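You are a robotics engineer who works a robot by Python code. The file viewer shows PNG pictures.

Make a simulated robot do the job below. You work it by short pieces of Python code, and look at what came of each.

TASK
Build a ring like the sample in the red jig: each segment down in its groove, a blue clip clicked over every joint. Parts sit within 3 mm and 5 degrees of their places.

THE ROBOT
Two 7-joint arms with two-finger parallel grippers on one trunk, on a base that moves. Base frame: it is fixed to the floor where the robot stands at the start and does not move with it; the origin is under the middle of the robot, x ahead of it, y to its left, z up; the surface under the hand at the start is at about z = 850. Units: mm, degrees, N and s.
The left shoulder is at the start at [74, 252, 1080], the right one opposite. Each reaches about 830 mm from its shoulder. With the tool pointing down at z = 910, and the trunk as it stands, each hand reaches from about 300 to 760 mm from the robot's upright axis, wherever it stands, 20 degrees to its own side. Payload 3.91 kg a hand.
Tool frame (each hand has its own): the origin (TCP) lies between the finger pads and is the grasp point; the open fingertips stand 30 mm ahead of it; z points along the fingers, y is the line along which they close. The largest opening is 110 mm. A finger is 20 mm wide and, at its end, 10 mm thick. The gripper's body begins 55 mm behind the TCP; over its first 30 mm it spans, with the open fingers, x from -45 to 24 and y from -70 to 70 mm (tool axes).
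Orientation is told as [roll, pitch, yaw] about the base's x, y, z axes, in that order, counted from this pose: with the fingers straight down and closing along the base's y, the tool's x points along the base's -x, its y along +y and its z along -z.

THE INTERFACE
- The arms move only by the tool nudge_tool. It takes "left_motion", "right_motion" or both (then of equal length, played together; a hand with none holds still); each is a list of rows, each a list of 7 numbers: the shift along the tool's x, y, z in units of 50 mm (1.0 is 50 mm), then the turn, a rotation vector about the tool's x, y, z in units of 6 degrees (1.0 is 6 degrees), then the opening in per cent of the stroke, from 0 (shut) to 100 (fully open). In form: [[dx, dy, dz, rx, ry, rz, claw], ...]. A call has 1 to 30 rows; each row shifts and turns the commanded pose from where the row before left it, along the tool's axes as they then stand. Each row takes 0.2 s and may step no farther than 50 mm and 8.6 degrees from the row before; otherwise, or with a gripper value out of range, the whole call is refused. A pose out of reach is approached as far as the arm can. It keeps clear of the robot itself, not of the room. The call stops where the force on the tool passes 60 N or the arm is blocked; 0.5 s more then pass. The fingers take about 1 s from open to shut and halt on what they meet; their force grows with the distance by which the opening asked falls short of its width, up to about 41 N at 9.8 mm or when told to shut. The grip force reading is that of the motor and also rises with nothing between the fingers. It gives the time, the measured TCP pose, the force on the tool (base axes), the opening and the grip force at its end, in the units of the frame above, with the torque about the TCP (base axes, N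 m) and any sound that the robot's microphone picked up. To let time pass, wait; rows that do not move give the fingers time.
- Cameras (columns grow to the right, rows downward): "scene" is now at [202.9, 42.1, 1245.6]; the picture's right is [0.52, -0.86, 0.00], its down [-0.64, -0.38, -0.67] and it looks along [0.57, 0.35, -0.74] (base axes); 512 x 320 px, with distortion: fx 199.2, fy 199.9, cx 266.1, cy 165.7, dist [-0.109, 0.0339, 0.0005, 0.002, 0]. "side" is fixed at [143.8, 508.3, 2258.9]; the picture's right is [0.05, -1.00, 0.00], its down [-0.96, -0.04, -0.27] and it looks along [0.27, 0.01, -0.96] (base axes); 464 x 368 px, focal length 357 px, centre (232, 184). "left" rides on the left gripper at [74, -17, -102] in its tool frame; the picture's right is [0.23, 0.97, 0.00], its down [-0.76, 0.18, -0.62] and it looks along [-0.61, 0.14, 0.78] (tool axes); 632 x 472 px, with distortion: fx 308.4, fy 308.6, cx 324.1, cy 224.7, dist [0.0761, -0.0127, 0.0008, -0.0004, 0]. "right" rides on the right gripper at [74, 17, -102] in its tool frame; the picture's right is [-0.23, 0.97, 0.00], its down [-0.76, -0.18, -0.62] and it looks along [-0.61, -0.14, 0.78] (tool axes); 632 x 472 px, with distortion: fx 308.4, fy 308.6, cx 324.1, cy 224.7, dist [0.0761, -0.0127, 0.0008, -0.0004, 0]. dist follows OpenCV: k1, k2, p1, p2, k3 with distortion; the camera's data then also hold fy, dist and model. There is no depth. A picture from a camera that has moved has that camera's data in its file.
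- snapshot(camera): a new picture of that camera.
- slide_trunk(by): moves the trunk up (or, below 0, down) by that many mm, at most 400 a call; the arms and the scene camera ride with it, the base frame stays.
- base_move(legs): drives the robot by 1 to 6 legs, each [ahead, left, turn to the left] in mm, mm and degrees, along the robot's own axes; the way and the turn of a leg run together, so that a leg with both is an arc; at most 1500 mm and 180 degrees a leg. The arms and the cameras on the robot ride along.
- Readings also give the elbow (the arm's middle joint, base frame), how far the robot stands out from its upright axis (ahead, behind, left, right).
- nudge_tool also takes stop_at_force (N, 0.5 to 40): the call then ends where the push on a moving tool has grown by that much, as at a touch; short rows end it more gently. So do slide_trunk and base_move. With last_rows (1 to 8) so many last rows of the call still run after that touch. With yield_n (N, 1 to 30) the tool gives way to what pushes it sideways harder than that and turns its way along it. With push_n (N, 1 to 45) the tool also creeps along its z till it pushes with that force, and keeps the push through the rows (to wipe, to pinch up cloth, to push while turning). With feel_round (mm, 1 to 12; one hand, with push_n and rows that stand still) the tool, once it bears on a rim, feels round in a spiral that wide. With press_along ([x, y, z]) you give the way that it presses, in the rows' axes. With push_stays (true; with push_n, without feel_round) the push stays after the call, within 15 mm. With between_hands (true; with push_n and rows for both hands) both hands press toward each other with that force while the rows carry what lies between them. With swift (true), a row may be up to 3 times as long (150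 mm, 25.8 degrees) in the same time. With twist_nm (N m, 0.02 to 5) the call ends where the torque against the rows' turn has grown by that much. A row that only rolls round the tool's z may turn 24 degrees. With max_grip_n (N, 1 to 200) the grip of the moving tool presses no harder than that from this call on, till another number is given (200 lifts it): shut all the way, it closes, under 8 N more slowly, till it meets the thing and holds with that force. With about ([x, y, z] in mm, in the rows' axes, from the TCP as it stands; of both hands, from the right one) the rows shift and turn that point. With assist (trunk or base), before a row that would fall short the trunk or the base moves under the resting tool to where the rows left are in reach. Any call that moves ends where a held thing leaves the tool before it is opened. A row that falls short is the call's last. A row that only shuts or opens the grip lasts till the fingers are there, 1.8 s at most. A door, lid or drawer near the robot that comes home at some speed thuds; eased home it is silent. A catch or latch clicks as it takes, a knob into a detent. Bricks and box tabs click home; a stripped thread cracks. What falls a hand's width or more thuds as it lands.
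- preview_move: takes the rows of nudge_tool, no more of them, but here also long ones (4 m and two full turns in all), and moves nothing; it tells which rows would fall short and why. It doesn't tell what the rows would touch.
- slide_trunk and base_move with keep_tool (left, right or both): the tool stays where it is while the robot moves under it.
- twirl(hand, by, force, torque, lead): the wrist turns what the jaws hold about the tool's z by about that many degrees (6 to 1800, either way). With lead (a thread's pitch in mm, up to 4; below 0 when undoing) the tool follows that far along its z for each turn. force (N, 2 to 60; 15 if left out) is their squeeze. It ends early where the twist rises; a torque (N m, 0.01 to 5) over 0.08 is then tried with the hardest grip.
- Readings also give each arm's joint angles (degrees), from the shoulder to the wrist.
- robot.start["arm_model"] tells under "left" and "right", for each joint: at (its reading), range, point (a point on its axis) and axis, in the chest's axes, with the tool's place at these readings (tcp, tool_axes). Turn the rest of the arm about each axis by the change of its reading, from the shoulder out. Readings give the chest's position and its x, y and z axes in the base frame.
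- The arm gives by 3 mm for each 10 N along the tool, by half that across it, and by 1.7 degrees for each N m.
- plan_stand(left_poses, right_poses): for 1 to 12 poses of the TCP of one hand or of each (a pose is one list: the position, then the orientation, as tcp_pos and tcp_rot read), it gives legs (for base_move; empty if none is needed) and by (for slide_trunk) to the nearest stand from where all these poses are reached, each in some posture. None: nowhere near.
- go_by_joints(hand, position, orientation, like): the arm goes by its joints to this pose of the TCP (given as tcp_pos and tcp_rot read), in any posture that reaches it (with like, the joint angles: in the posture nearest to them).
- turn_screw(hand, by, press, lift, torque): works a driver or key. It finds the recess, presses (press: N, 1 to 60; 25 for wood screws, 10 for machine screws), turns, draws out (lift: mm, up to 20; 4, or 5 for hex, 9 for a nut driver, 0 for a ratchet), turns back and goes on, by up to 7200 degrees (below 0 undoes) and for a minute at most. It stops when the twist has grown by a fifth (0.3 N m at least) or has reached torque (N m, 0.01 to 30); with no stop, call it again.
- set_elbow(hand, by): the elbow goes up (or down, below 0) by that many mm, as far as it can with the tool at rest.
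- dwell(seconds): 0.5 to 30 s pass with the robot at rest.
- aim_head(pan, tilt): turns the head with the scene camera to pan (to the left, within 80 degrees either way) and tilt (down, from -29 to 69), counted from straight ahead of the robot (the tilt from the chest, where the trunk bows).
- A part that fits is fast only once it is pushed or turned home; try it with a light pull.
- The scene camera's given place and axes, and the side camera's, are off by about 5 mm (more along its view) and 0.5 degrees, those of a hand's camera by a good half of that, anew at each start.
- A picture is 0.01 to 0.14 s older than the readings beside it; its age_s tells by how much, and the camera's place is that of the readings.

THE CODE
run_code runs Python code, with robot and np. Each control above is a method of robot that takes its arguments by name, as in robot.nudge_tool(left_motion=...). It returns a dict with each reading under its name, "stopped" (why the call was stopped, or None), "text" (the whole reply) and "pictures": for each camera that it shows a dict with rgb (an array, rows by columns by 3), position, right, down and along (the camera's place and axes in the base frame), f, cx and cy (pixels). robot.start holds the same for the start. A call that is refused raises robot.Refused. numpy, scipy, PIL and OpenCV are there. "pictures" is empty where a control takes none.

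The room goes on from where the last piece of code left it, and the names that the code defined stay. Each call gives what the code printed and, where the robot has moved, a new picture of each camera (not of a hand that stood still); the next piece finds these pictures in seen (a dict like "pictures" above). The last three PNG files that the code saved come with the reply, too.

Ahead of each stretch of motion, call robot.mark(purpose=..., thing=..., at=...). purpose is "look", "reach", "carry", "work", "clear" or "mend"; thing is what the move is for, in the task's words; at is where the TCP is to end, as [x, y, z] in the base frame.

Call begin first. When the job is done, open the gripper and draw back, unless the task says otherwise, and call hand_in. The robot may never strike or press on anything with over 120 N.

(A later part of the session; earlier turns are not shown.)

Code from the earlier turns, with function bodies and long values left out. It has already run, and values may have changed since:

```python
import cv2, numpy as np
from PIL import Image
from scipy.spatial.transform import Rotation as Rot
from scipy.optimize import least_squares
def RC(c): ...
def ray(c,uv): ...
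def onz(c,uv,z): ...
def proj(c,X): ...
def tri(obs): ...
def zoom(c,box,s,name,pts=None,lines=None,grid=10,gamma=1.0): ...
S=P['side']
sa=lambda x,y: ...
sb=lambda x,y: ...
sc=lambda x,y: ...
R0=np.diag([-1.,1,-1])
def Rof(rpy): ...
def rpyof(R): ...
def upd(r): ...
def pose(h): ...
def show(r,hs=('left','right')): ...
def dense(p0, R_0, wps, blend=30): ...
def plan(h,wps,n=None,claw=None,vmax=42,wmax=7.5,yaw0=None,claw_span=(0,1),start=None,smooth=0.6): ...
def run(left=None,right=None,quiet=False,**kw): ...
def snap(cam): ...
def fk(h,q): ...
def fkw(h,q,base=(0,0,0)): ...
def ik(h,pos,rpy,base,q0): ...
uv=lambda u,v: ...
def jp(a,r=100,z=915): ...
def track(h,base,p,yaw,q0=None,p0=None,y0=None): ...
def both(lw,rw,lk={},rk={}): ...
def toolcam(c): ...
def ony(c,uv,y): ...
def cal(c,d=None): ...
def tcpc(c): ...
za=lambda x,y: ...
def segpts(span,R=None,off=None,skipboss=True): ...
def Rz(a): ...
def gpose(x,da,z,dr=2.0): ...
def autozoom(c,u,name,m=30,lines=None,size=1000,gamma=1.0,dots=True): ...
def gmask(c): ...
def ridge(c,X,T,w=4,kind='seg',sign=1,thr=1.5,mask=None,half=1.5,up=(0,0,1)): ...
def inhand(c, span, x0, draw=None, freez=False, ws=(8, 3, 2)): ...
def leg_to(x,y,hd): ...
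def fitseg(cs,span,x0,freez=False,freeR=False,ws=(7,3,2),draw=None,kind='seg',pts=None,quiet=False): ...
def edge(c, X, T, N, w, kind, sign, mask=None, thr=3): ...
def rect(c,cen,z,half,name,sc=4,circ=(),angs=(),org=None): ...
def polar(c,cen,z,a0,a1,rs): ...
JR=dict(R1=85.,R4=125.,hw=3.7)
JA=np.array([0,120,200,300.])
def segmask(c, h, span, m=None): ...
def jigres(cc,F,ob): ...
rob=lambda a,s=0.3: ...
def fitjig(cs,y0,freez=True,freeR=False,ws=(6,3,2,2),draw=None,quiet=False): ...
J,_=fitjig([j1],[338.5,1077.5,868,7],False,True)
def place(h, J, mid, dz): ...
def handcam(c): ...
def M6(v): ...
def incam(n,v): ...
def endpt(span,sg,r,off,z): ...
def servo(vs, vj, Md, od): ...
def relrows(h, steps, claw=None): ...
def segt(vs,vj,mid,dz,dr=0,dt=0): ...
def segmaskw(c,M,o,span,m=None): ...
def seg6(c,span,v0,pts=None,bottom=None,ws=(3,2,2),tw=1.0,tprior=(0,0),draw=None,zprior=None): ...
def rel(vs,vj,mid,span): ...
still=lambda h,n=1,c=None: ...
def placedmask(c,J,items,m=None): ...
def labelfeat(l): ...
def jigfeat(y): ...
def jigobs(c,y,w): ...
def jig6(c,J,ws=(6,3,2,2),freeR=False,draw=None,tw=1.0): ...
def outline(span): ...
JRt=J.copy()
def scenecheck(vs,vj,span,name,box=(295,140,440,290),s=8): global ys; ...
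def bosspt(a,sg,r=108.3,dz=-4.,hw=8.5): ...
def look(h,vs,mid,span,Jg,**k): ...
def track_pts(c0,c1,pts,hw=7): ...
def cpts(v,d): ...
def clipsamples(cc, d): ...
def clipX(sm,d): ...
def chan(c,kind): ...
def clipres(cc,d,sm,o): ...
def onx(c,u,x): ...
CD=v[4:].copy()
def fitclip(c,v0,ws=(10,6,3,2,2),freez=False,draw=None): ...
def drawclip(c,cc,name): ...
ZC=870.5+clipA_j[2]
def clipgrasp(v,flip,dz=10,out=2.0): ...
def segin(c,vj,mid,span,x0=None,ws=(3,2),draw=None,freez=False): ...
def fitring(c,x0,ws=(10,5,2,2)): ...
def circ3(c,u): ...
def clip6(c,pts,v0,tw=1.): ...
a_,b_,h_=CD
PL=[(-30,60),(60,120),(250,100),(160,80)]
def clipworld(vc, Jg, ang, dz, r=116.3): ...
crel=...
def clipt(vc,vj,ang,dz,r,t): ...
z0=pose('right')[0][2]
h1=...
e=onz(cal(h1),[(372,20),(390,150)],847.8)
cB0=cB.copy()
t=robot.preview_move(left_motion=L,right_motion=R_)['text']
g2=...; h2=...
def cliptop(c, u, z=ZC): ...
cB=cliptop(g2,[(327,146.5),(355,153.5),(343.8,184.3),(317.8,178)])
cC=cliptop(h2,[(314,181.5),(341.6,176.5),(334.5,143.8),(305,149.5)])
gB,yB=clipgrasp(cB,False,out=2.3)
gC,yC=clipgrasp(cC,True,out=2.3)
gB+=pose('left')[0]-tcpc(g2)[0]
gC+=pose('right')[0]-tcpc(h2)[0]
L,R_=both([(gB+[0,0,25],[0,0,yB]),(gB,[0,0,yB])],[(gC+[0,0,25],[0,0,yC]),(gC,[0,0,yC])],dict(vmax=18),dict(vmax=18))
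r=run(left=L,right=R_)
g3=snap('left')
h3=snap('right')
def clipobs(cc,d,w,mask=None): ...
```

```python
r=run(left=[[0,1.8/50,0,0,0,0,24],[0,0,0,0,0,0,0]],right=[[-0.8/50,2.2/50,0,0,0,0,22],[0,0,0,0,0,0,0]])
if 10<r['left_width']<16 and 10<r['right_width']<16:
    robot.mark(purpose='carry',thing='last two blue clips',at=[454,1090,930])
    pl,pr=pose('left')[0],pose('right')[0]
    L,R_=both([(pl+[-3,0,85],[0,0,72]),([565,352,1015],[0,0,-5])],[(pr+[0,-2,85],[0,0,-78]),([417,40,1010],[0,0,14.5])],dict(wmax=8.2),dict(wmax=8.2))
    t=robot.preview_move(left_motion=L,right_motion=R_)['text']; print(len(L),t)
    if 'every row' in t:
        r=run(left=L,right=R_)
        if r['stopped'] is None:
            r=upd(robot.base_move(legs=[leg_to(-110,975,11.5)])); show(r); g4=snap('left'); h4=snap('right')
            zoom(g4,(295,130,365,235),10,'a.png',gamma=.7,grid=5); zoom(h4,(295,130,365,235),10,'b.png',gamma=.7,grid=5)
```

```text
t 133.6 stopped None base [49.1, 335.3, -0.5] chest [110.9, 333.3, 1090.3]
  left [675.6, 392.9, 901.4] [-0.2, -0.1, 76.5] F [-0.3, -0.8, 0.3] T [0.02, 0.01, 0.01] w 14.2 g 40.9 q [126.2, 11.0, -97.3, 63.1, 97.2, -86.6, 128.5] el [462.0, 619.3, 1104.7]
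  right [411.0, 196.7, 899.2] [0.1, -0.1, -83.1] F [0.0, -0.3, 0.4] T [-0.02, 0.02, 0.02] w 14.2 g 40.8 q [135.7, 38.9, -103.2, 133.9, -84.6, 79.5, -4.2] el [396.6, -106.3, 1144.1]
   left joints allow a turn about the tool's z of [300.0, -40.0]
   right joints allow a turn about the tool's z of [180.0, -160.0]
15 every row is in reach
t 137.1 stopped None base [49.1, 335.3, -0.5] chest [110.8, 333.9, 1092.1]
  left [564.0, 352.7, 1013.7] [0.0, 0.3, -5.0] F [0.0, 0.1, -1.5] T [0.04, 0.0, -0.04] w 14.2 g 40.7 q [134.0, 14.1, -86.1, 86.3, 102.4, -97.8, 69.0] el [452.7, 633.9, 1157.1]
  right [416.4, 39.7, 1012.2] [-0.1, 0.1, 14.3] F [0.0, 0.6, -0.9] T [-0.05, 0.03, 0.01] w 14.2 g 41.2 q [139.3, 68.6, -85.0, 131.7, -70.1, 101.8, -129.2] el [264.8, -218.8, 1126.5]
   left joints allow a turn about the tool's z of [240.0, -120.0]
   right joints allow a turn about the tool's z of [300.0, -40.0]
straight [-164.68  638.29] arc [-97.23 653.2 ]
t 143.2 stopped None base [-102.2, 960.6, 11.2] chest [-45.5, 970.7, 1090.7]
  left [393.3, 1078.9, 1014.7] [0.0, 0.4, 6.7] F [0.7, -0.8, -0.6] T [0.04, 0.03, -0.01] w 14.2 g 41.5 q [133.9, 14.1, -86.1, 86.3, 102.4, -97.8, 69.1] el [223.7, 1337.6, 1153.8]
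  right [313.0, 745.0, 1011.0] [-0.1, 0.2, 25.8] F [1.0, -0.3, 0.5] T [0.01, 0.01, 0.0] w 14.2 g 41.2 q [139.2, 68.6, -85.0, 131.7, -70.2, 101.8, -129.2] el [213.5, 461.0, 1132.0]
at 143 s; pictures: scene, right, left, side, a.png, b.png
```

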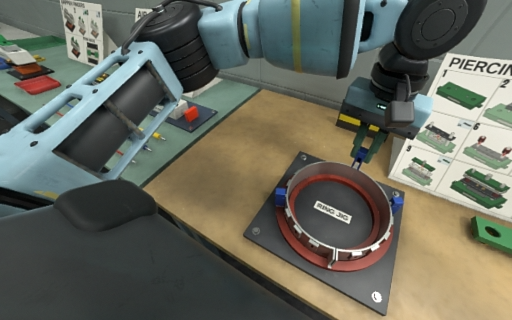

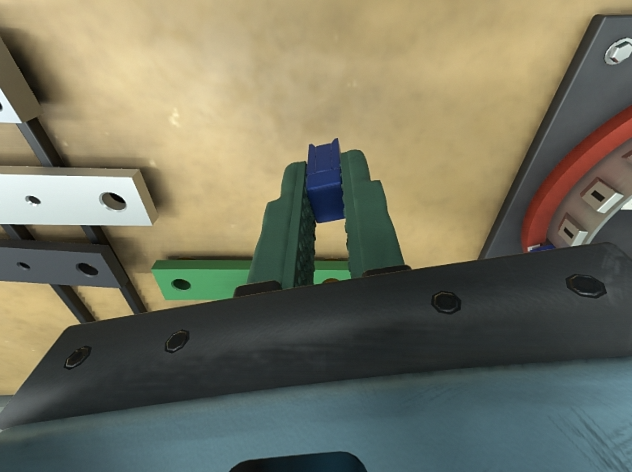

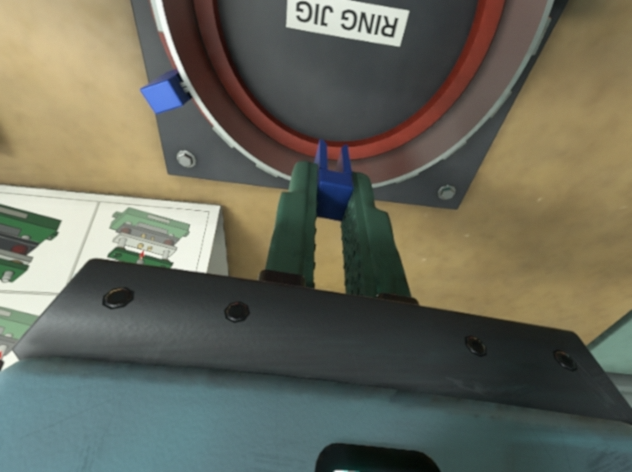

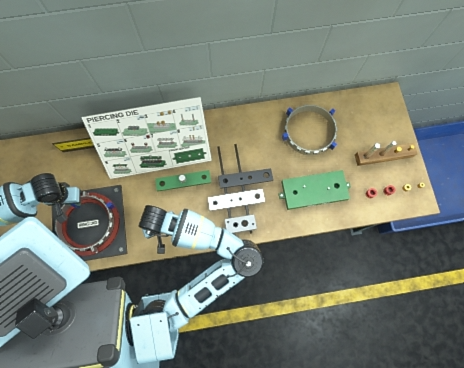

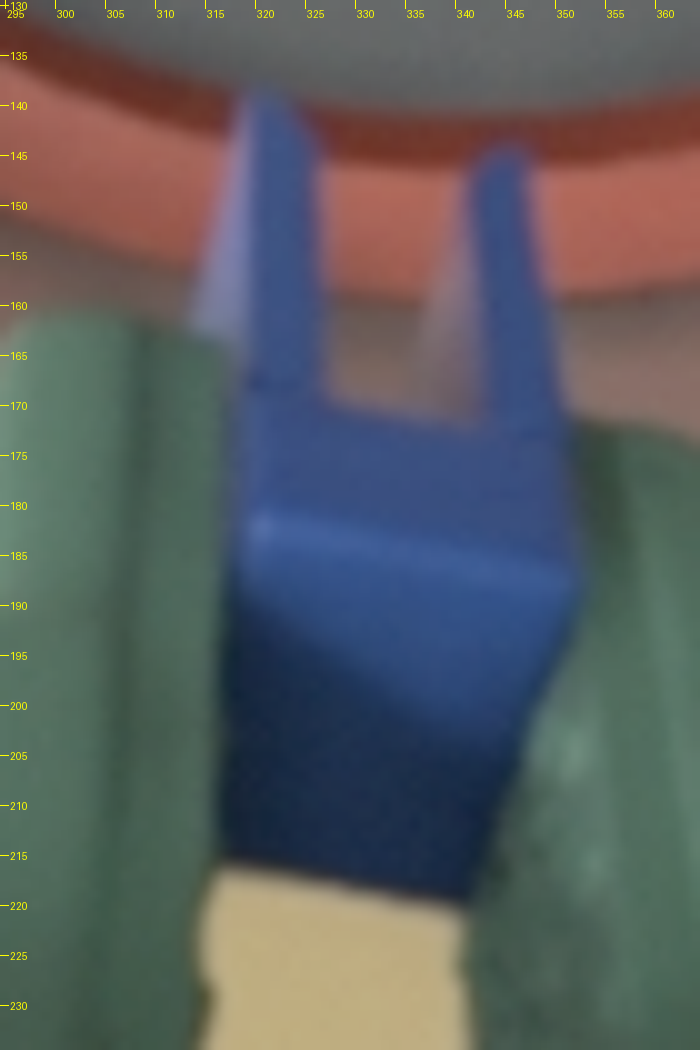

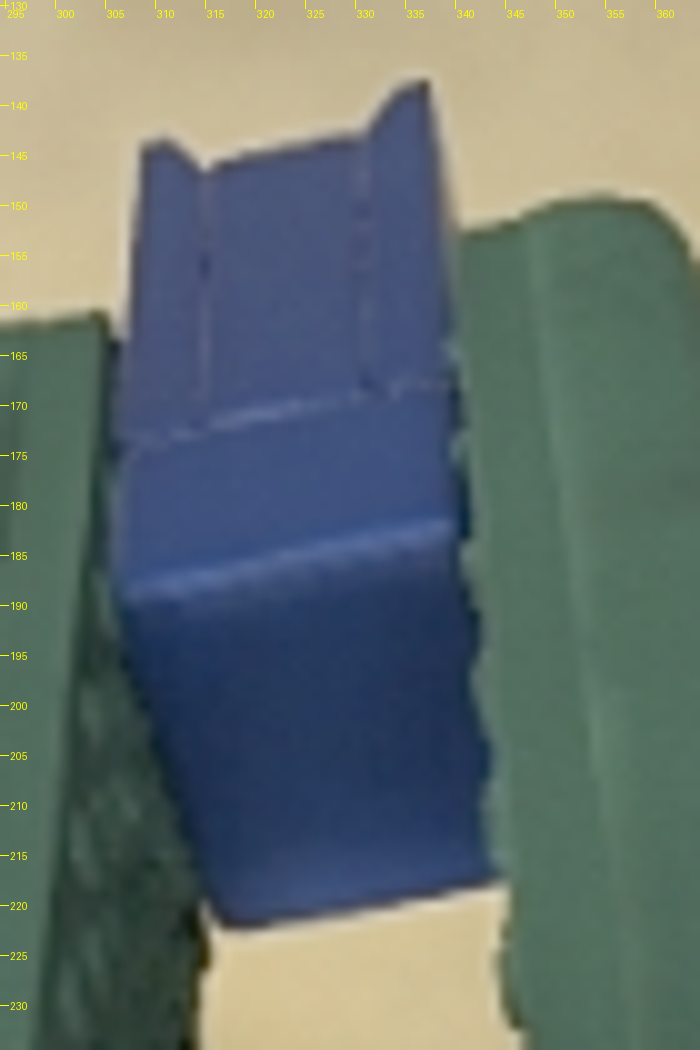

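```python
vb=clip6(g4,[((-a_,-b_,-h_),(319.3,138.2)),((-a_,b_,-h_),(347.3,144.2)),((-a_,-7,0),(318.7,180.3)),((-a_,7,0),(353.2,187)),((a_,7,0),(341.3,220.6))],[-3.3,0,-11,0,-.3,-.1],tw=2)
vr=clip6(h4,[((a_,b_,-h_),(308.6,143.6)),((a_,-b_,-h_),(337.4,137.2)),((-a_,7,0),(315.5,223)),((a_,7,0),(305.5,188.5)),((a_,-7,0),(340.3,181.3))],[2.5,0,-10,180,0,0],tw=2)
vb[3:]=[0,-.3,-.1]; vr[3:]=[179.9,.05,-.1]
g4['mask']=placedmask(g4,J,PL); vj=jig6(g4,J,ws=(12,8,4,2,2),tw=.5)
p_,R=tcpc(g4); J[:3]=R@R0@vj[:3]+p_; J[3]=vj[3]+rpyof(R)[2]
p,yaw=clipworld(vb,J,0,12); print(p,yaw)
robot.mark(purpose='carry',thing='third blue clip',at=list(p-[0,0,43]))
r=run(left=plan('left',[(p+[-8,0,20],[0,0,yaw]),(p,[0,0,yaw])],vmax=32)+still('left'))
g5=snap('left'); g5['mask']=placedmask(g5,J,PL); vj=jig6(g5,J,ws=(10,6,3,2,2),tw=1.5); crel(vb,vj,0); zoom(g5,(285,90,385,240),8,'a.png',gamma=.7,grid=5)
```

```text
clip6 [ -3.07   0.04 -11.     0.21  -0.4   -0.11] [ 0.4 -0.1 -0.2 -0.1  0.9 -0.2 -0.7 -0.3 -0.4  0.7  0.   0.3 -0.2 -0. ]
clip6 [  1.72  -0.5   -9.94 179.64   0.24   0.07] [ 0.1 -0.  -0.4  0.1  1.1  0.5 -0.1 -0.5 -0.6 -0.1  0.1 -0.5  0.4  0.1]
jig6 [ -54.57   -0.91 -150.29   -0.1    -1.2    -5.27] {'in': 79, 'out': 4, 'mark': 0, 'label': 28} med 0.22 tilt prior [-0.04 -0.41] world [ 337.95 1074.13  862.88] 6.63
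[ 456.53 1087.87  965.67] 6.628823956366205
t 144.6 stopped None base [-102.3, 960.7, 11.2] chest [-45.8, 971.2, 1090.7]
  left [456.3, 1089.9, 963.9] [-0.1, -0.2, 6.8] F [0.4, 0.7, -0.2] T [-0.01, 0.02, 0.0] w 14.2 g 40.7 q [128.5, 9.4, -88.7, 71.5, 96.1, -94.6, 58.1] el [241.0, 1308.3, 1125.2]
   left joints allow a turn about the tool's z of [230.0, -110.0]
jig6 [-113.09   -0.97 -120.74   -1.35    0.42    0.5 ] {'in': 42, 'out': 13, 'mark': 0, 'label': 0} med 0.63 tilt prior [0.07 0.13] world [ 344.99 1075.76  843.06] 5.5
  clip top [108.98   4.39  72.68] bottom [109.43   3.87  30.9 ] rot [-0.71 -0.61  1.35]
at 145 s; pictures: scene, left, side, a.png
```

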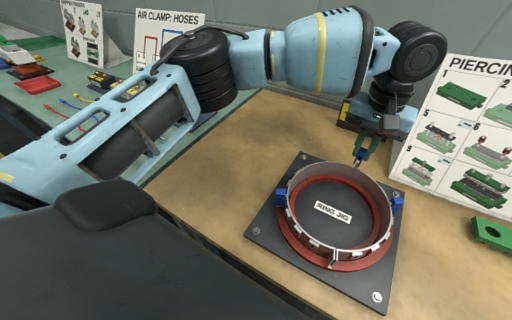

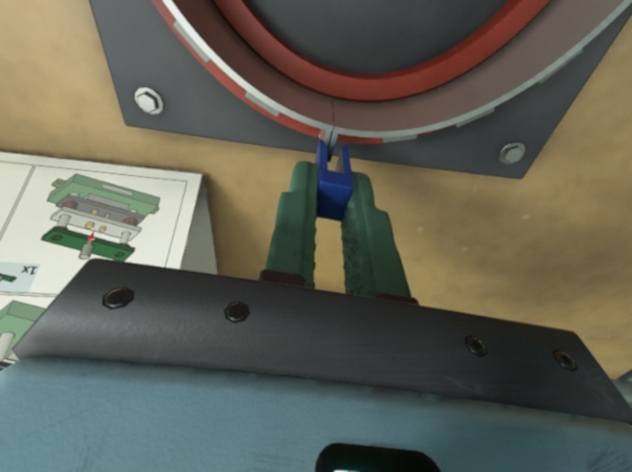

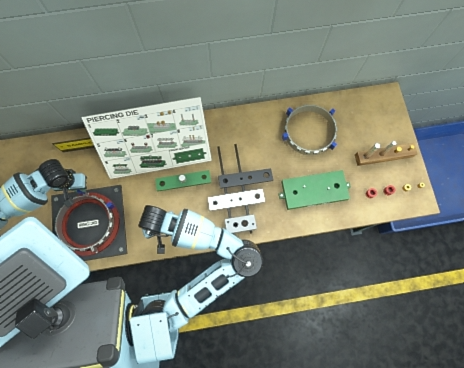

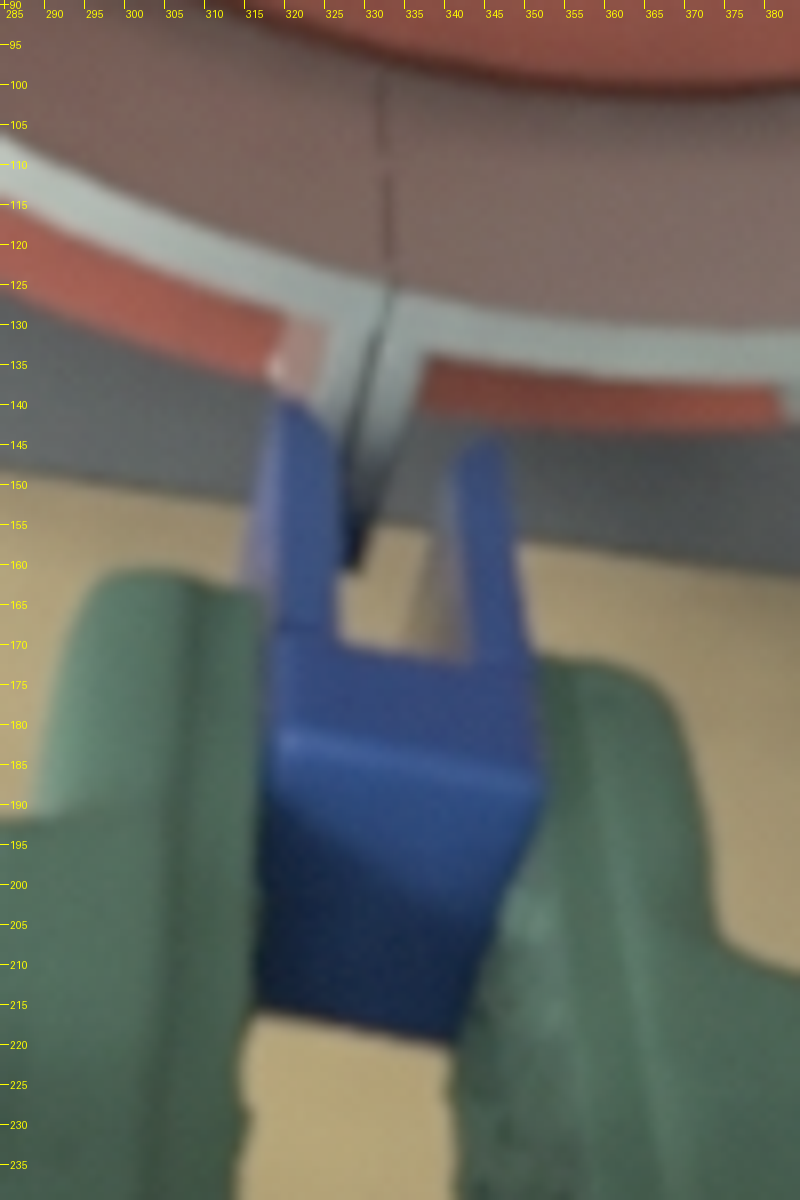

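```python
J[:4]=[338,1075.5,870.5,6.6]
def ring6(c,Jg,tb=(0,0),ws=(6,3,2,2)):
    p,R=tcpc(c); Hn=R@R0; M=Hn.T@Rz(Jg[3]); e=Rot.from_matrix(M).as_euler('zyx',degrees=True); v=np.r_[Hn.T@(Jg[:3]-p),e[0],e[2]+tb[0],e[1]+tb[1]]; v0=v.copy(); n=handcam(c); n['maskf']=True; m=gmask(n)
    m[130:230,300:360]=True
    t=np.radians(np.arange(0,360,2.)); X=102*np.c_[np.cos(t),np.sin(t),0*t]+[0,0,38]; T=np.c_[-np.sin(t),np.cos(t),0*t]
    F=jigfeat(np.r_[0,0,0,0,JR['R1'],JR['R4'],JR['hw']])['in']
    for w in ws:
        cc=cal(incam(n,v)); E=[(X,ridge(cc,X,T,w,mask=m)),(F[0],edge(cc,*F,w,'r',1,c.get('mask'),10))]
        f=lambda v:np.concatenate([((proj(cal(incam(n,v)),X_[o[:,0].astype(int)])-o[:,1:3])*o[:,3:5]).sum(1) for X_,o in E])
        v=least_squares(lambda v:np.r_[rob(f(v)),(v-v0)*[.05,.05,.6,50,4,4]],v).x
    print('ring6',v,[len(o) for _,o in E],'med',np.median(abs(f(v))).round(2),'world',Hn@v[:3]+p); return v
g5['mask']=placedmask(g5,J,PL); vj=ring6(g5,J,(-.3,-.1)); crel(vb,vj,0)
cj=cal(incam(handcam(g5),vj)); q=onz(cj,[(329.3,161.3),(325.5,130),(337.7,133.3)],38); print(q)
```

```text
ring6 [-119.6    -1.51  -92.81   -0.25   -0.2    -0.15] [55, 36] med 0.23 world [ 338.52 1074.48  870.97]
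  clip top [116.73   1.77  43.51] bottom [116.69   1.7    1.73] rot [-0.1   0.05  0.25]
[[119.72   2.45  38.  ]
 [103.31  -3.64  38.  ]
 [103.54   2.84  38.  ]]
at 145 s; pictures: none, as the robot has not moved
```

```python
tc=q[1:,1].mean(); rr=115.7
o1,M1=clipt(vb,vj,0,2,rr,tc); o2,M2=clipt(vb,vj,0,-12,rr,tc); o3,M3=clipt(vb,vj,0,-33.5,rr-0.4,tc)
robot.mark(purpose='work',thing='third blue clip over the joint',at=[455,1088,931])
r=run(left=relrows('left',[(o1,M1,1),(o2,M2,3),(o3,M3,5)]),stop_at_force=12)
g6=snap('left'); g6['mask']=placedmask(g6,J,PL); vj=ring6(g6,J,(-.3,-.1)); crel(vb,vj,0); zoom(g6,(270,110,390,240),7,'a.png',gamma=.7)
```

```text
t 146.9 stopped None base [-102.2, 960.7, 11.2] chest [-46.4, 972.1, 1091.6]
  left [455.4, 1087.5, 934.1] [0.1, -0.2, 6.2] F [2.1, 1.7, 6.0] T [0.1, 0.04, -0.03] w 14.2 g 41.2 q [126.5, 9.5, -91.1, 72.9, 95.0, -91.4, 58.6] el [244.2, 1313.7, 1113.3]
   left joints allow a turn about the tool's z of [230.0, -110.0]
   heard snap
ring6 [-117.42    0.1   -62.3     0.3    -0.32   -0.02] [48, 34] med 0.17 world [ 339.39 1074.51  869.56]
  clip top [114.37  -0.93  13.26] bottom [114.42  -0.92 -28.53] rot [ 0.02 -0.08 -0.3 ]
at 147 s; pictures: scene, left, side, a.png
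```

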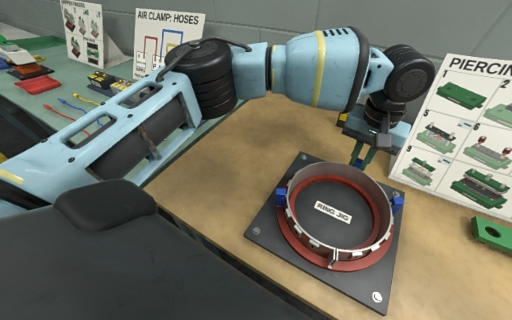

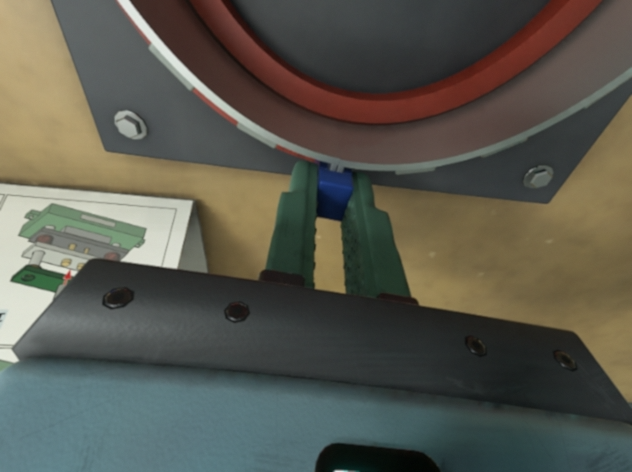

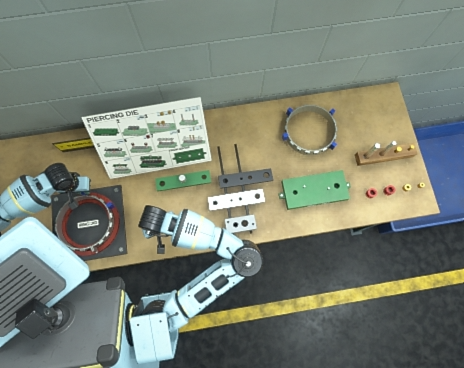

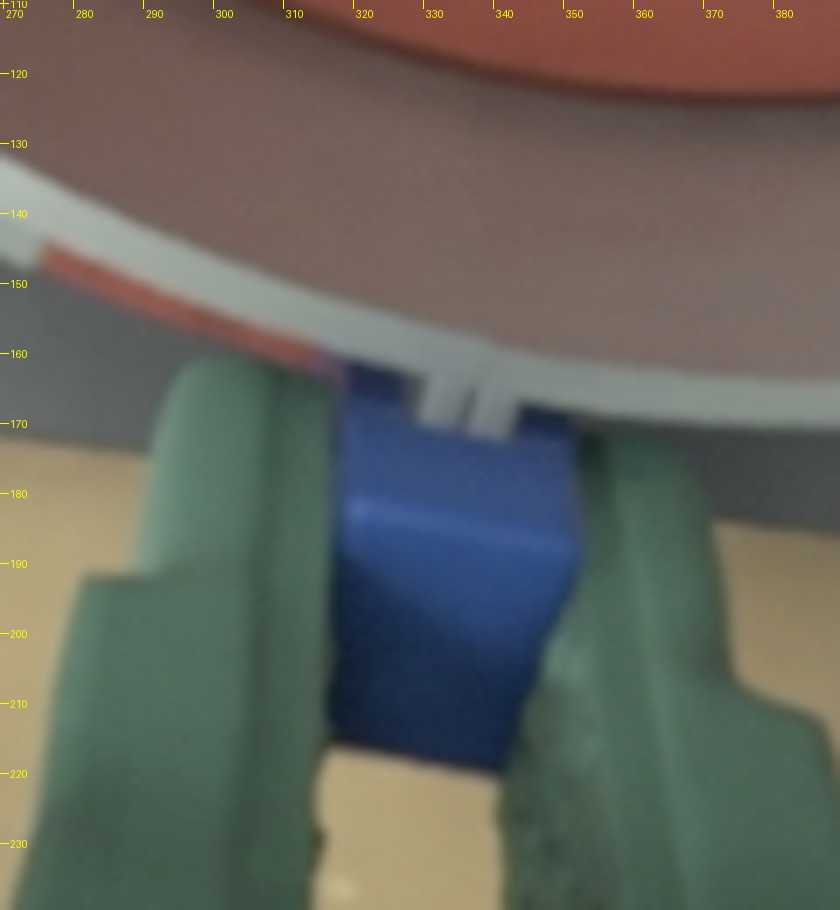

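```python
z0=pose('left')[0][2]
r=run(left=[[0,0,-4.6/50,0,0,0,0]]+still('left',2))
if r['left_tcp_pos'][2]-z0<1.5:
    robot.mark(purpose='clear',thing='third blue clip',at=[290,1380,1050])
    r=run(left=[[0,0,0.6/50,0,0,0,28],[0,0,0,0,0,0,32],[0,0,-.3,0,0,0,32],[0,0,-.5,0,0,0,32],[0,0,-.15,0,0,0,32]],quiet=True); g7=snap('left')
    JRt[:4]=[338.8,1071.8,870.7,6.55]; p,yaw=clipworld(vr,JRt,200,13); print(p,yaw)
    robot.mark(purpose='carry',thing='last blue clip',at=list(p-[0,0,44]))
    L=plan('left',[([440,1130,1025],[0,0,7]),([290,1380,1050],[0,0,10])],claw=60,vmax=46)
    R_=plan('right',[(p+[12,-45,32],[0,0,yaw]),(p,[0,0,yaw])],n=len(L)+1)+still('right'); L=L+still('left',len(R_)-len(L),60)
    t=robot.preview_move(left_motion=L,right_motion=R_)['text']; print(len(L),t)
    if 'every row' in t:
        r=run(left=L,right=R_); h5=snap('right'); h5['mask']=placedmask(h5,JRt,PL); vj=jig6(h5,JRt,ws=(10,6,3,2,2),tw=2); crel(vr,vj,200); crel(vr,ring6(h5,JRt,(.05,-.1)),200)
        zoom(h5,(280,90,380,200),9,'a.png',gamma=.8,grid=5)
```

```text
t 147.6 stopped None base [-102.3, 960.7, 11.2] chest [-46.1, 972.0, 1091.4]
  left [455.1, 1087.2, 934.2] [0.0, -0.2, 6.1] F [0.7, 1.5, -2.3] T [0.02, -0.03, -0.09] w 14.2 g 41.2 q [126.5, 9.5, -91.0, 73.0, 95.0, -91.4, 58.5] el [240.8, 1310.6, 1110.5]
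   left_mean force [1.31, 0.4, -1.45]
   right_mean force [-0.08, -0.11, -0.97]
   left joints allow a turn about the tool's z of [230.0, -110.0]
[ 233.   1019.49  973.42] 26.650000000000006
12 every row is in reach
t 151.9 stopped None base [-102.3, 960.7, 11.2] chest [-46.3, 971.9, 1091.1]
  left [290.2, 1380.2, 1051.5] [0.0, -0.1, 10.1] F [-0.5, -0.2, 0.2] T [-0.01, 0.01, 0.0] w 66.2 g 0.0 q [137.9, 61.7, -83.0, 106.7, 104.4, -108.3, 46.6] el [38.1, 1527.6, 1137.2]
  right [231.6, 1019.6, 972.7] [-0.1, -0.1, 26.8] F [0.3, 0.4, 0.1] T [-0.02, -0.03, -0.02] w 14.2 g 41.1 q [137.9, 15.3, -89.5, 120.6, -73.6, 86.1, -90.9] el [338.2, 729.3, 1176.5]
   left joints allow a turn about the tool's z of [220.0, -130.0]
   right joints allow a turn about the tool's z of [280.0, -80.0]
jig6 [ 121.21    0.76 -102.3   -20.31    0.1    -0.12] {'in': 25, 'out': 70, 'mark': 0, 'label': 15} med 0.09 tilt prior [ 0.02 -0.03] world [ 341.59 1073.99  871.72] 6.44
  clip top [119.28   1.76  54.62] bottom [119.3    1.79  12.84] rot [ 0.05 -0.02  0.21]
ring6 [ 120.42    0.64 -100.82  -20.2    -0.08    0.01] [60, 27] med 0.21 world [ 340.94 1073.53  873.2 ]
  clip top [118.7    1.68  52.87] bottom [118.62   1.59  11.08] rot [-0.13  0.11  0.1 ]
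at 152 s; pictures: scene, right, left, side, a.png
```

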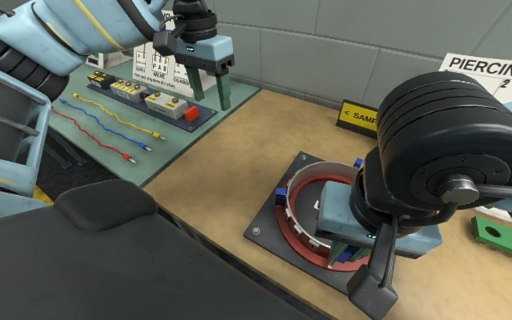

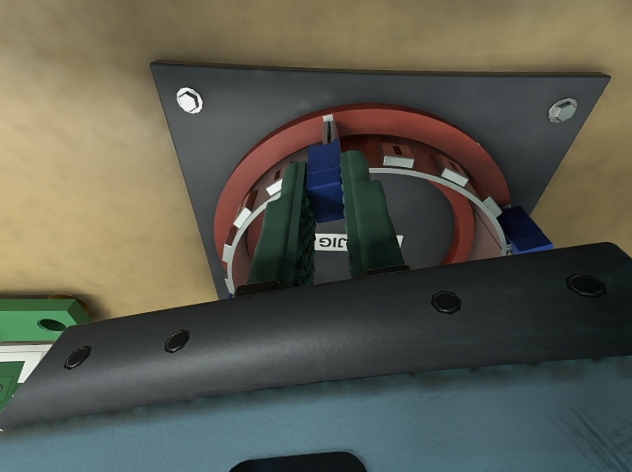

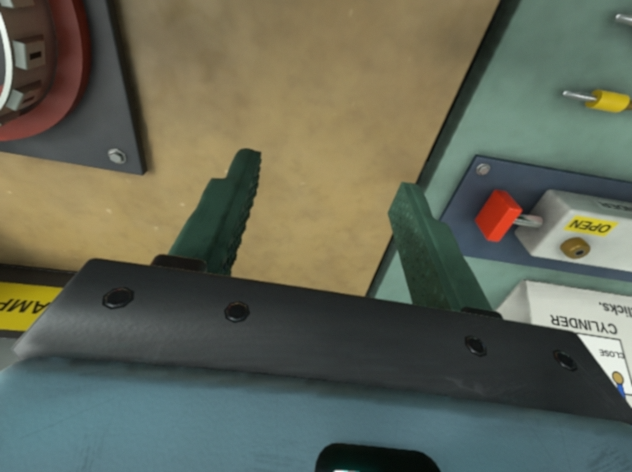

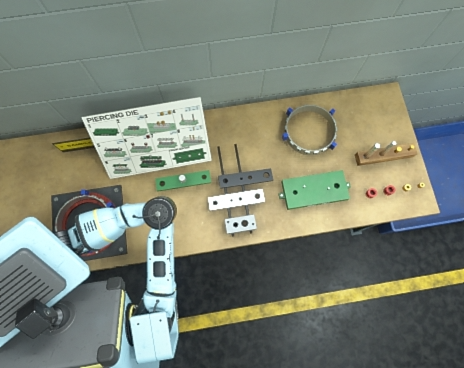

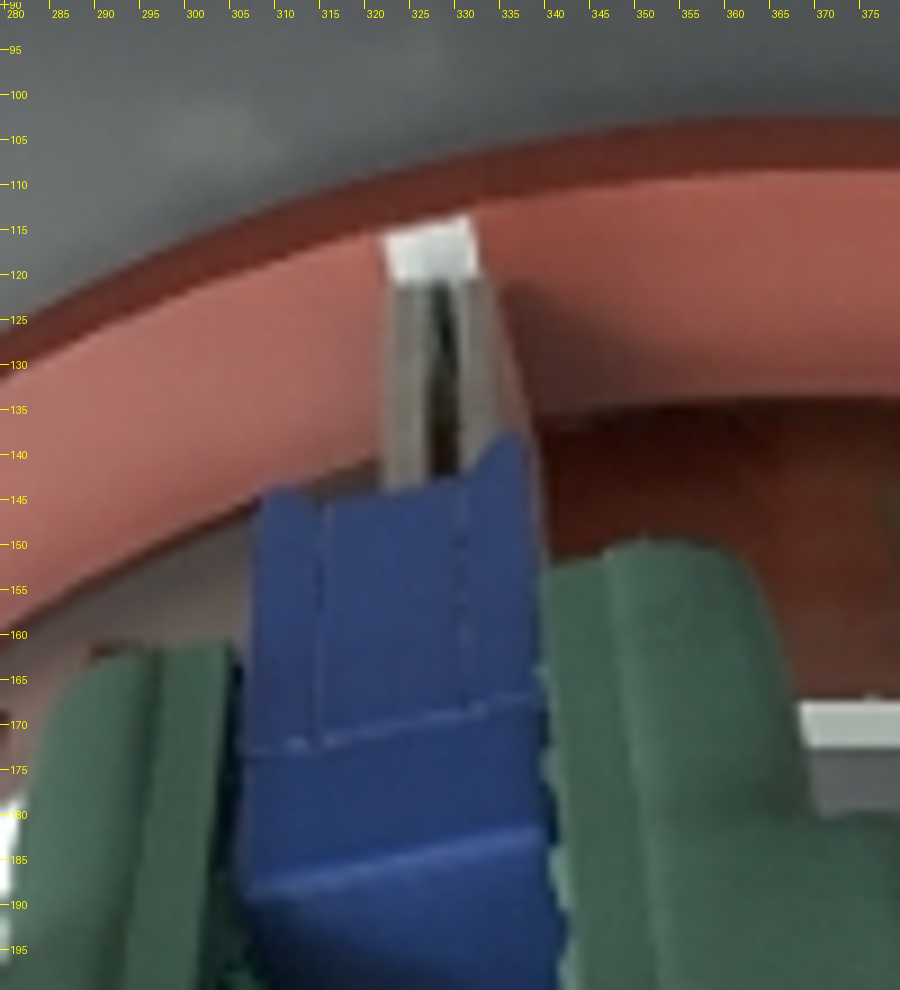

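```python
cj=incam(cal(incam(handcam(h5),vj)),np.array([0,0,0,200,0,0.])); qb=onz(cj,[(323.2,121),(333.5,120.3)],5); qt=onx(cj,[(321.8,143),(335.5,140)],120.7); print(qb,qt)
tc=qt[:,1].mean(); rr=116.3
o1,M1=clipt(vr,vj,200,3,rr,tc); o2,M2=clipt(vr,vj,200,-12,rr,tc); o3,M3=clipt(vr,vj,200,-33.5,rr-0.6,tc); print(o1)
robot.mark(purpose='work',thing='last blue clip over the joint',at=[234,1022,930])
r=run(right=relrows('right',[(o1,M1,2),(o2,M2,3),(o3,M3,5)]),stop_at_force=15)
h6=snap('right'); h6['mask']=placedmask(h6,JRt,PL); vj=jig6(h6,JRt,ws=(10,6,3,2,2),tw=2); crel(vr,vj,200); zoom(h6,(270,110,390,240),7,'a.png',gamma=.7)
```

```text
[[121.7    3.07   5.  ]
 [120.67  -3.33   5.  ]] [[120.7    4.1   34.89]
 [120.7   -3.71  34.94]]
[ 3.01  1.56 -9.83]
t 154.4 stopped None base [-102.3, 960.7, 11.2] chest [-46.9, 971.7, 1091.2]
  right [234.7, 1022.3, 931.5] [-0.1, -0.1, 26.3] F [-4.3, -1.8, 7.9] T [-0.03, 0.02, 0.01] w 14.2 g 40.8 q [133.7, 14.6, -93.6, 121.2, -79.8, 83.5, -89.6] el [347.0, 736.2, 1150.3]
   right joints allow a turn about the tool's z of [280.0, -80.0]
   heard snap
jig6 [117.1    0.45 -60.1  -20.03   0.12  -0.04] {'in': 9, 'out': 69, 'mark': 0, 'label': 7} med 0.07 tilt prior [0.02 0.  ] world [ 340.86 1073.51  872.71] 6.2
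  clip top [115.34   0.92  12.25] bottom [115.29   0.97 -29.53] rot [ 0.07  0.06 -0.07]
at 154 s; pictures: scene, right, side, a.png
```

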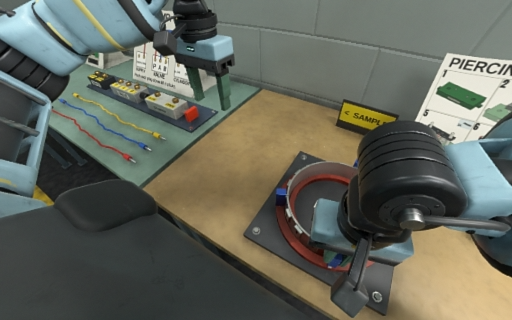

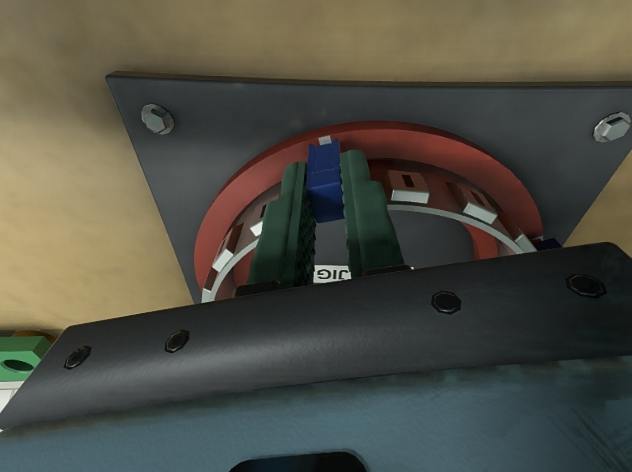

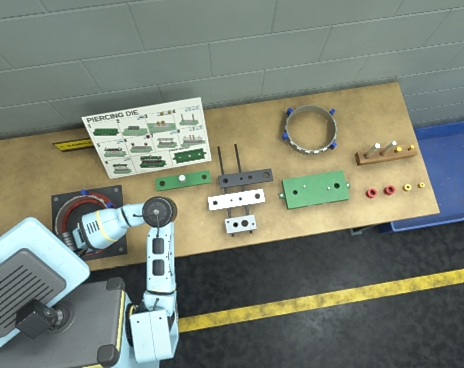

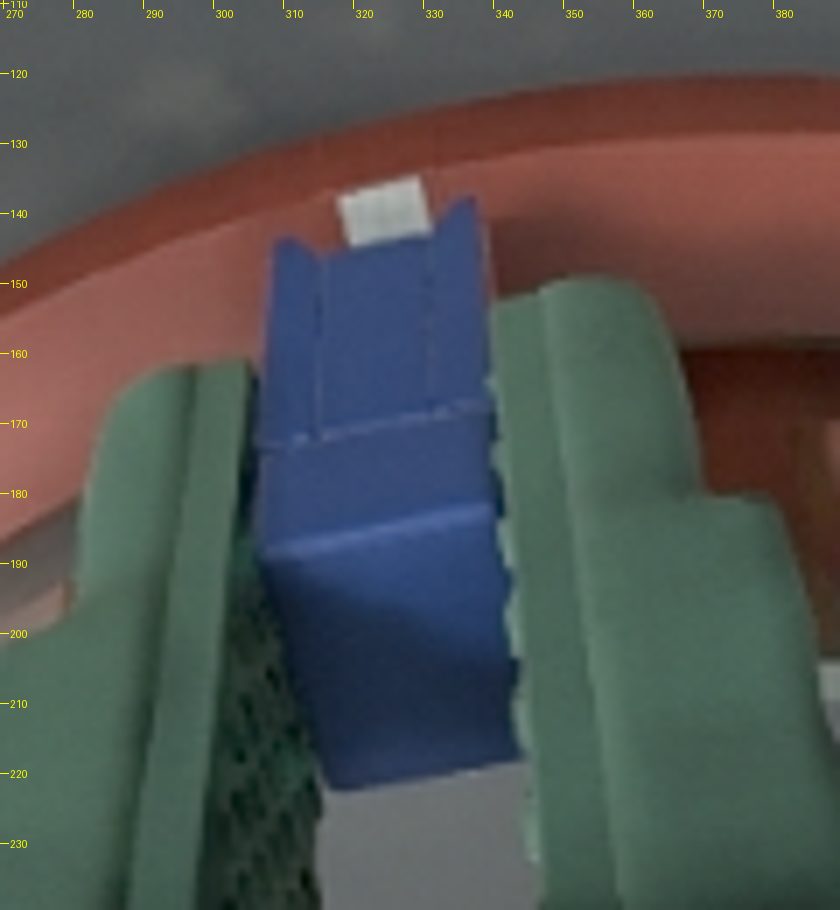

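```python
z0=pose('right')[0][2]
r=run(right=[[0.6/50,0,-5.4/50,0,0,0,0]]+still('right',2))
if r['right_tcp_pos'][2]-z0<1.5:
    robot.mark(purpose='clear',thing='last blue clip',at=[290,790,1050])
    r=run(right=[[0,0,0.6/50,0,0,0,28],[0,0,0,0,0,0,32],[0,0,-.3,0,0,0,32],[0,0,-.6,0,0,0,40],[0,0,-.6,0,0,0,55],[0,0,-.3,0,0,0,70]],quiet=True); h7=snap('right')
    r=run(right=plan('right',[([290,790,1050],[0,0,15])],claw=90)); s9=snap('scene'); sd=snap('side')
    h7['mask']=placedmask(h7,JRt,PL); vj=jig6(h7,JRt,ws=(10,6,3,2,2),tw=2)
    for m,s_ in PL: segin(h7,vj,m,s_,freez=True)
    s9['mask']=None; ys,_=fitjig([s9],np.r_[345,1077,873.5,6.9],ws=(3,2,1.5,1.5)); cs=incam(s9,np.r_[ys[:4],0,0])
    def model_lines(c):
        Ls=[proj(c,np.array([[102*np.cos(t),102*np.sin(t),38] for t in np.radians(np.arange(0,361,3))]))]
        for A in JA:
            u=proj(c,cpts(np.r_[Rz(A)@[115.3,0,49],A],CD)); Ls.append(u[[0,1,2,3,0]])
        return Ls
    zoom(s9,(260,145,420,285),8,'a.png',gamma=.8,lines=model_lines(cs))
    zoom(h7,(190,60,540,300),4,'b.png',gamma=.8,grid=20,lines=model_lines(cal(incam(handcam(h7),vj))))
    Image.fromarray(np.vstack([S['rgb'][75:275,30:450],sd['rgb'][75:275,30:450]])).resize((1470,1400),Image.BICUBIC).save('c.png')
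```

```text
t 155.1 stopped None base [-102.3, 960.7, 11.2] chest [-46.5, 972.0, 1091.1]
  right [234.9, 1022.2, 931.9] [0.0, 0.0, 26.3] F [-3.6, -0.9, -0.9] T [0.06, 0.01, -0.03] w 14.2 g 40.9 q [133.7, 14.7, -93.5, 121.2, -79.6, 83.5, -89.6] el [347.0, 736.2, 1150.3]
   left_mean force [-0.04, 0.28, -0.07]
   right_mean force [-3.05, 0.31, -1.4]
   right joints allow a turn about the tool's z of [280.0, -80.0]
t 158.9 stopped None base [-102.2, 960.7, 11.2] chest [-46.2, 972.1, 1091.5]
  right [289.7, 786.8, 1049.4] [0.0, 0.2, 15.0] F [-0.8, 0.2, -0.2] T [-0.01, 0.01, -0.01] w 99.2 g 0.0 q [143.1, 60.1, -81.0, 131.3, -62.5, 103.1, -108.5] el [244.9, 493.3, 1160.3]
   right joints allow a turn about the tool's z of [280.0, -70.0]
jig6 [ 116.57   -0.27 -152.97  -20.1    -0.16    0.02] {'in': 49, 'out': 61, 'mark': 0, 'label': 48} med 0.11 tilt prior [-0.15  0.  ] world [ 340.14 1073.7   870.99] 6.27
fit [  0.16  -0.25  38.12 -29.34 102.     1.75] n [13] flange [2] med 0.02
  at -30.0 radial,tangential,z [  0.3    1.19 -11.88]
  at 0 radial,tangential,z [  0.26   1.04 -11.88]
  at 30.0 radial,tangential,z [  0.16   0.92 -11.88]
fit [  0.     0.    38.    60.   102.     1.75] n [0] flange [0] med nan
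  at -60.0 radial,tangential,z [  0.  -0. -12.]
  at 0 radial,tangential,z [  0.  -0. -12.]
  at 60.0 radial,tangential,z [  0.  -0. -12.]
fit [ -0.09  -0.18  39.33 249.3  102.     1.75] n [33] flange [2] med 0.05
  at -50.0 radial,tangential,z [  0.13  -1.1  -10.67]
  at 0 radial,tangential,z [  0.19  -1.26 -10.67]
  at 50.0 radial,tangential,z [  0.1   -1.41 -10.67]
fit [  0.64   0.56  37.16 160.   102.     1.75] n [19] flange [0] med 0.05
  at -40.0 radial,tangential,z [  0.16  -0.83 -12.84]
  at 0 radial,tangential,z [ -0.41  -0.74 -12.84]
  at 40.0 radial,tangential,z [ -0.79  -0.31 -12.84]
jig [ 343.64 1078.    873.06    6.82   85.17  123.8     3.18] [{'in': 180, 'out': 100, 'mark': 5, 'label': 48}] med 0.13
at 159 s; pictures: scene, right, side, a.png, b.png, c.png
```

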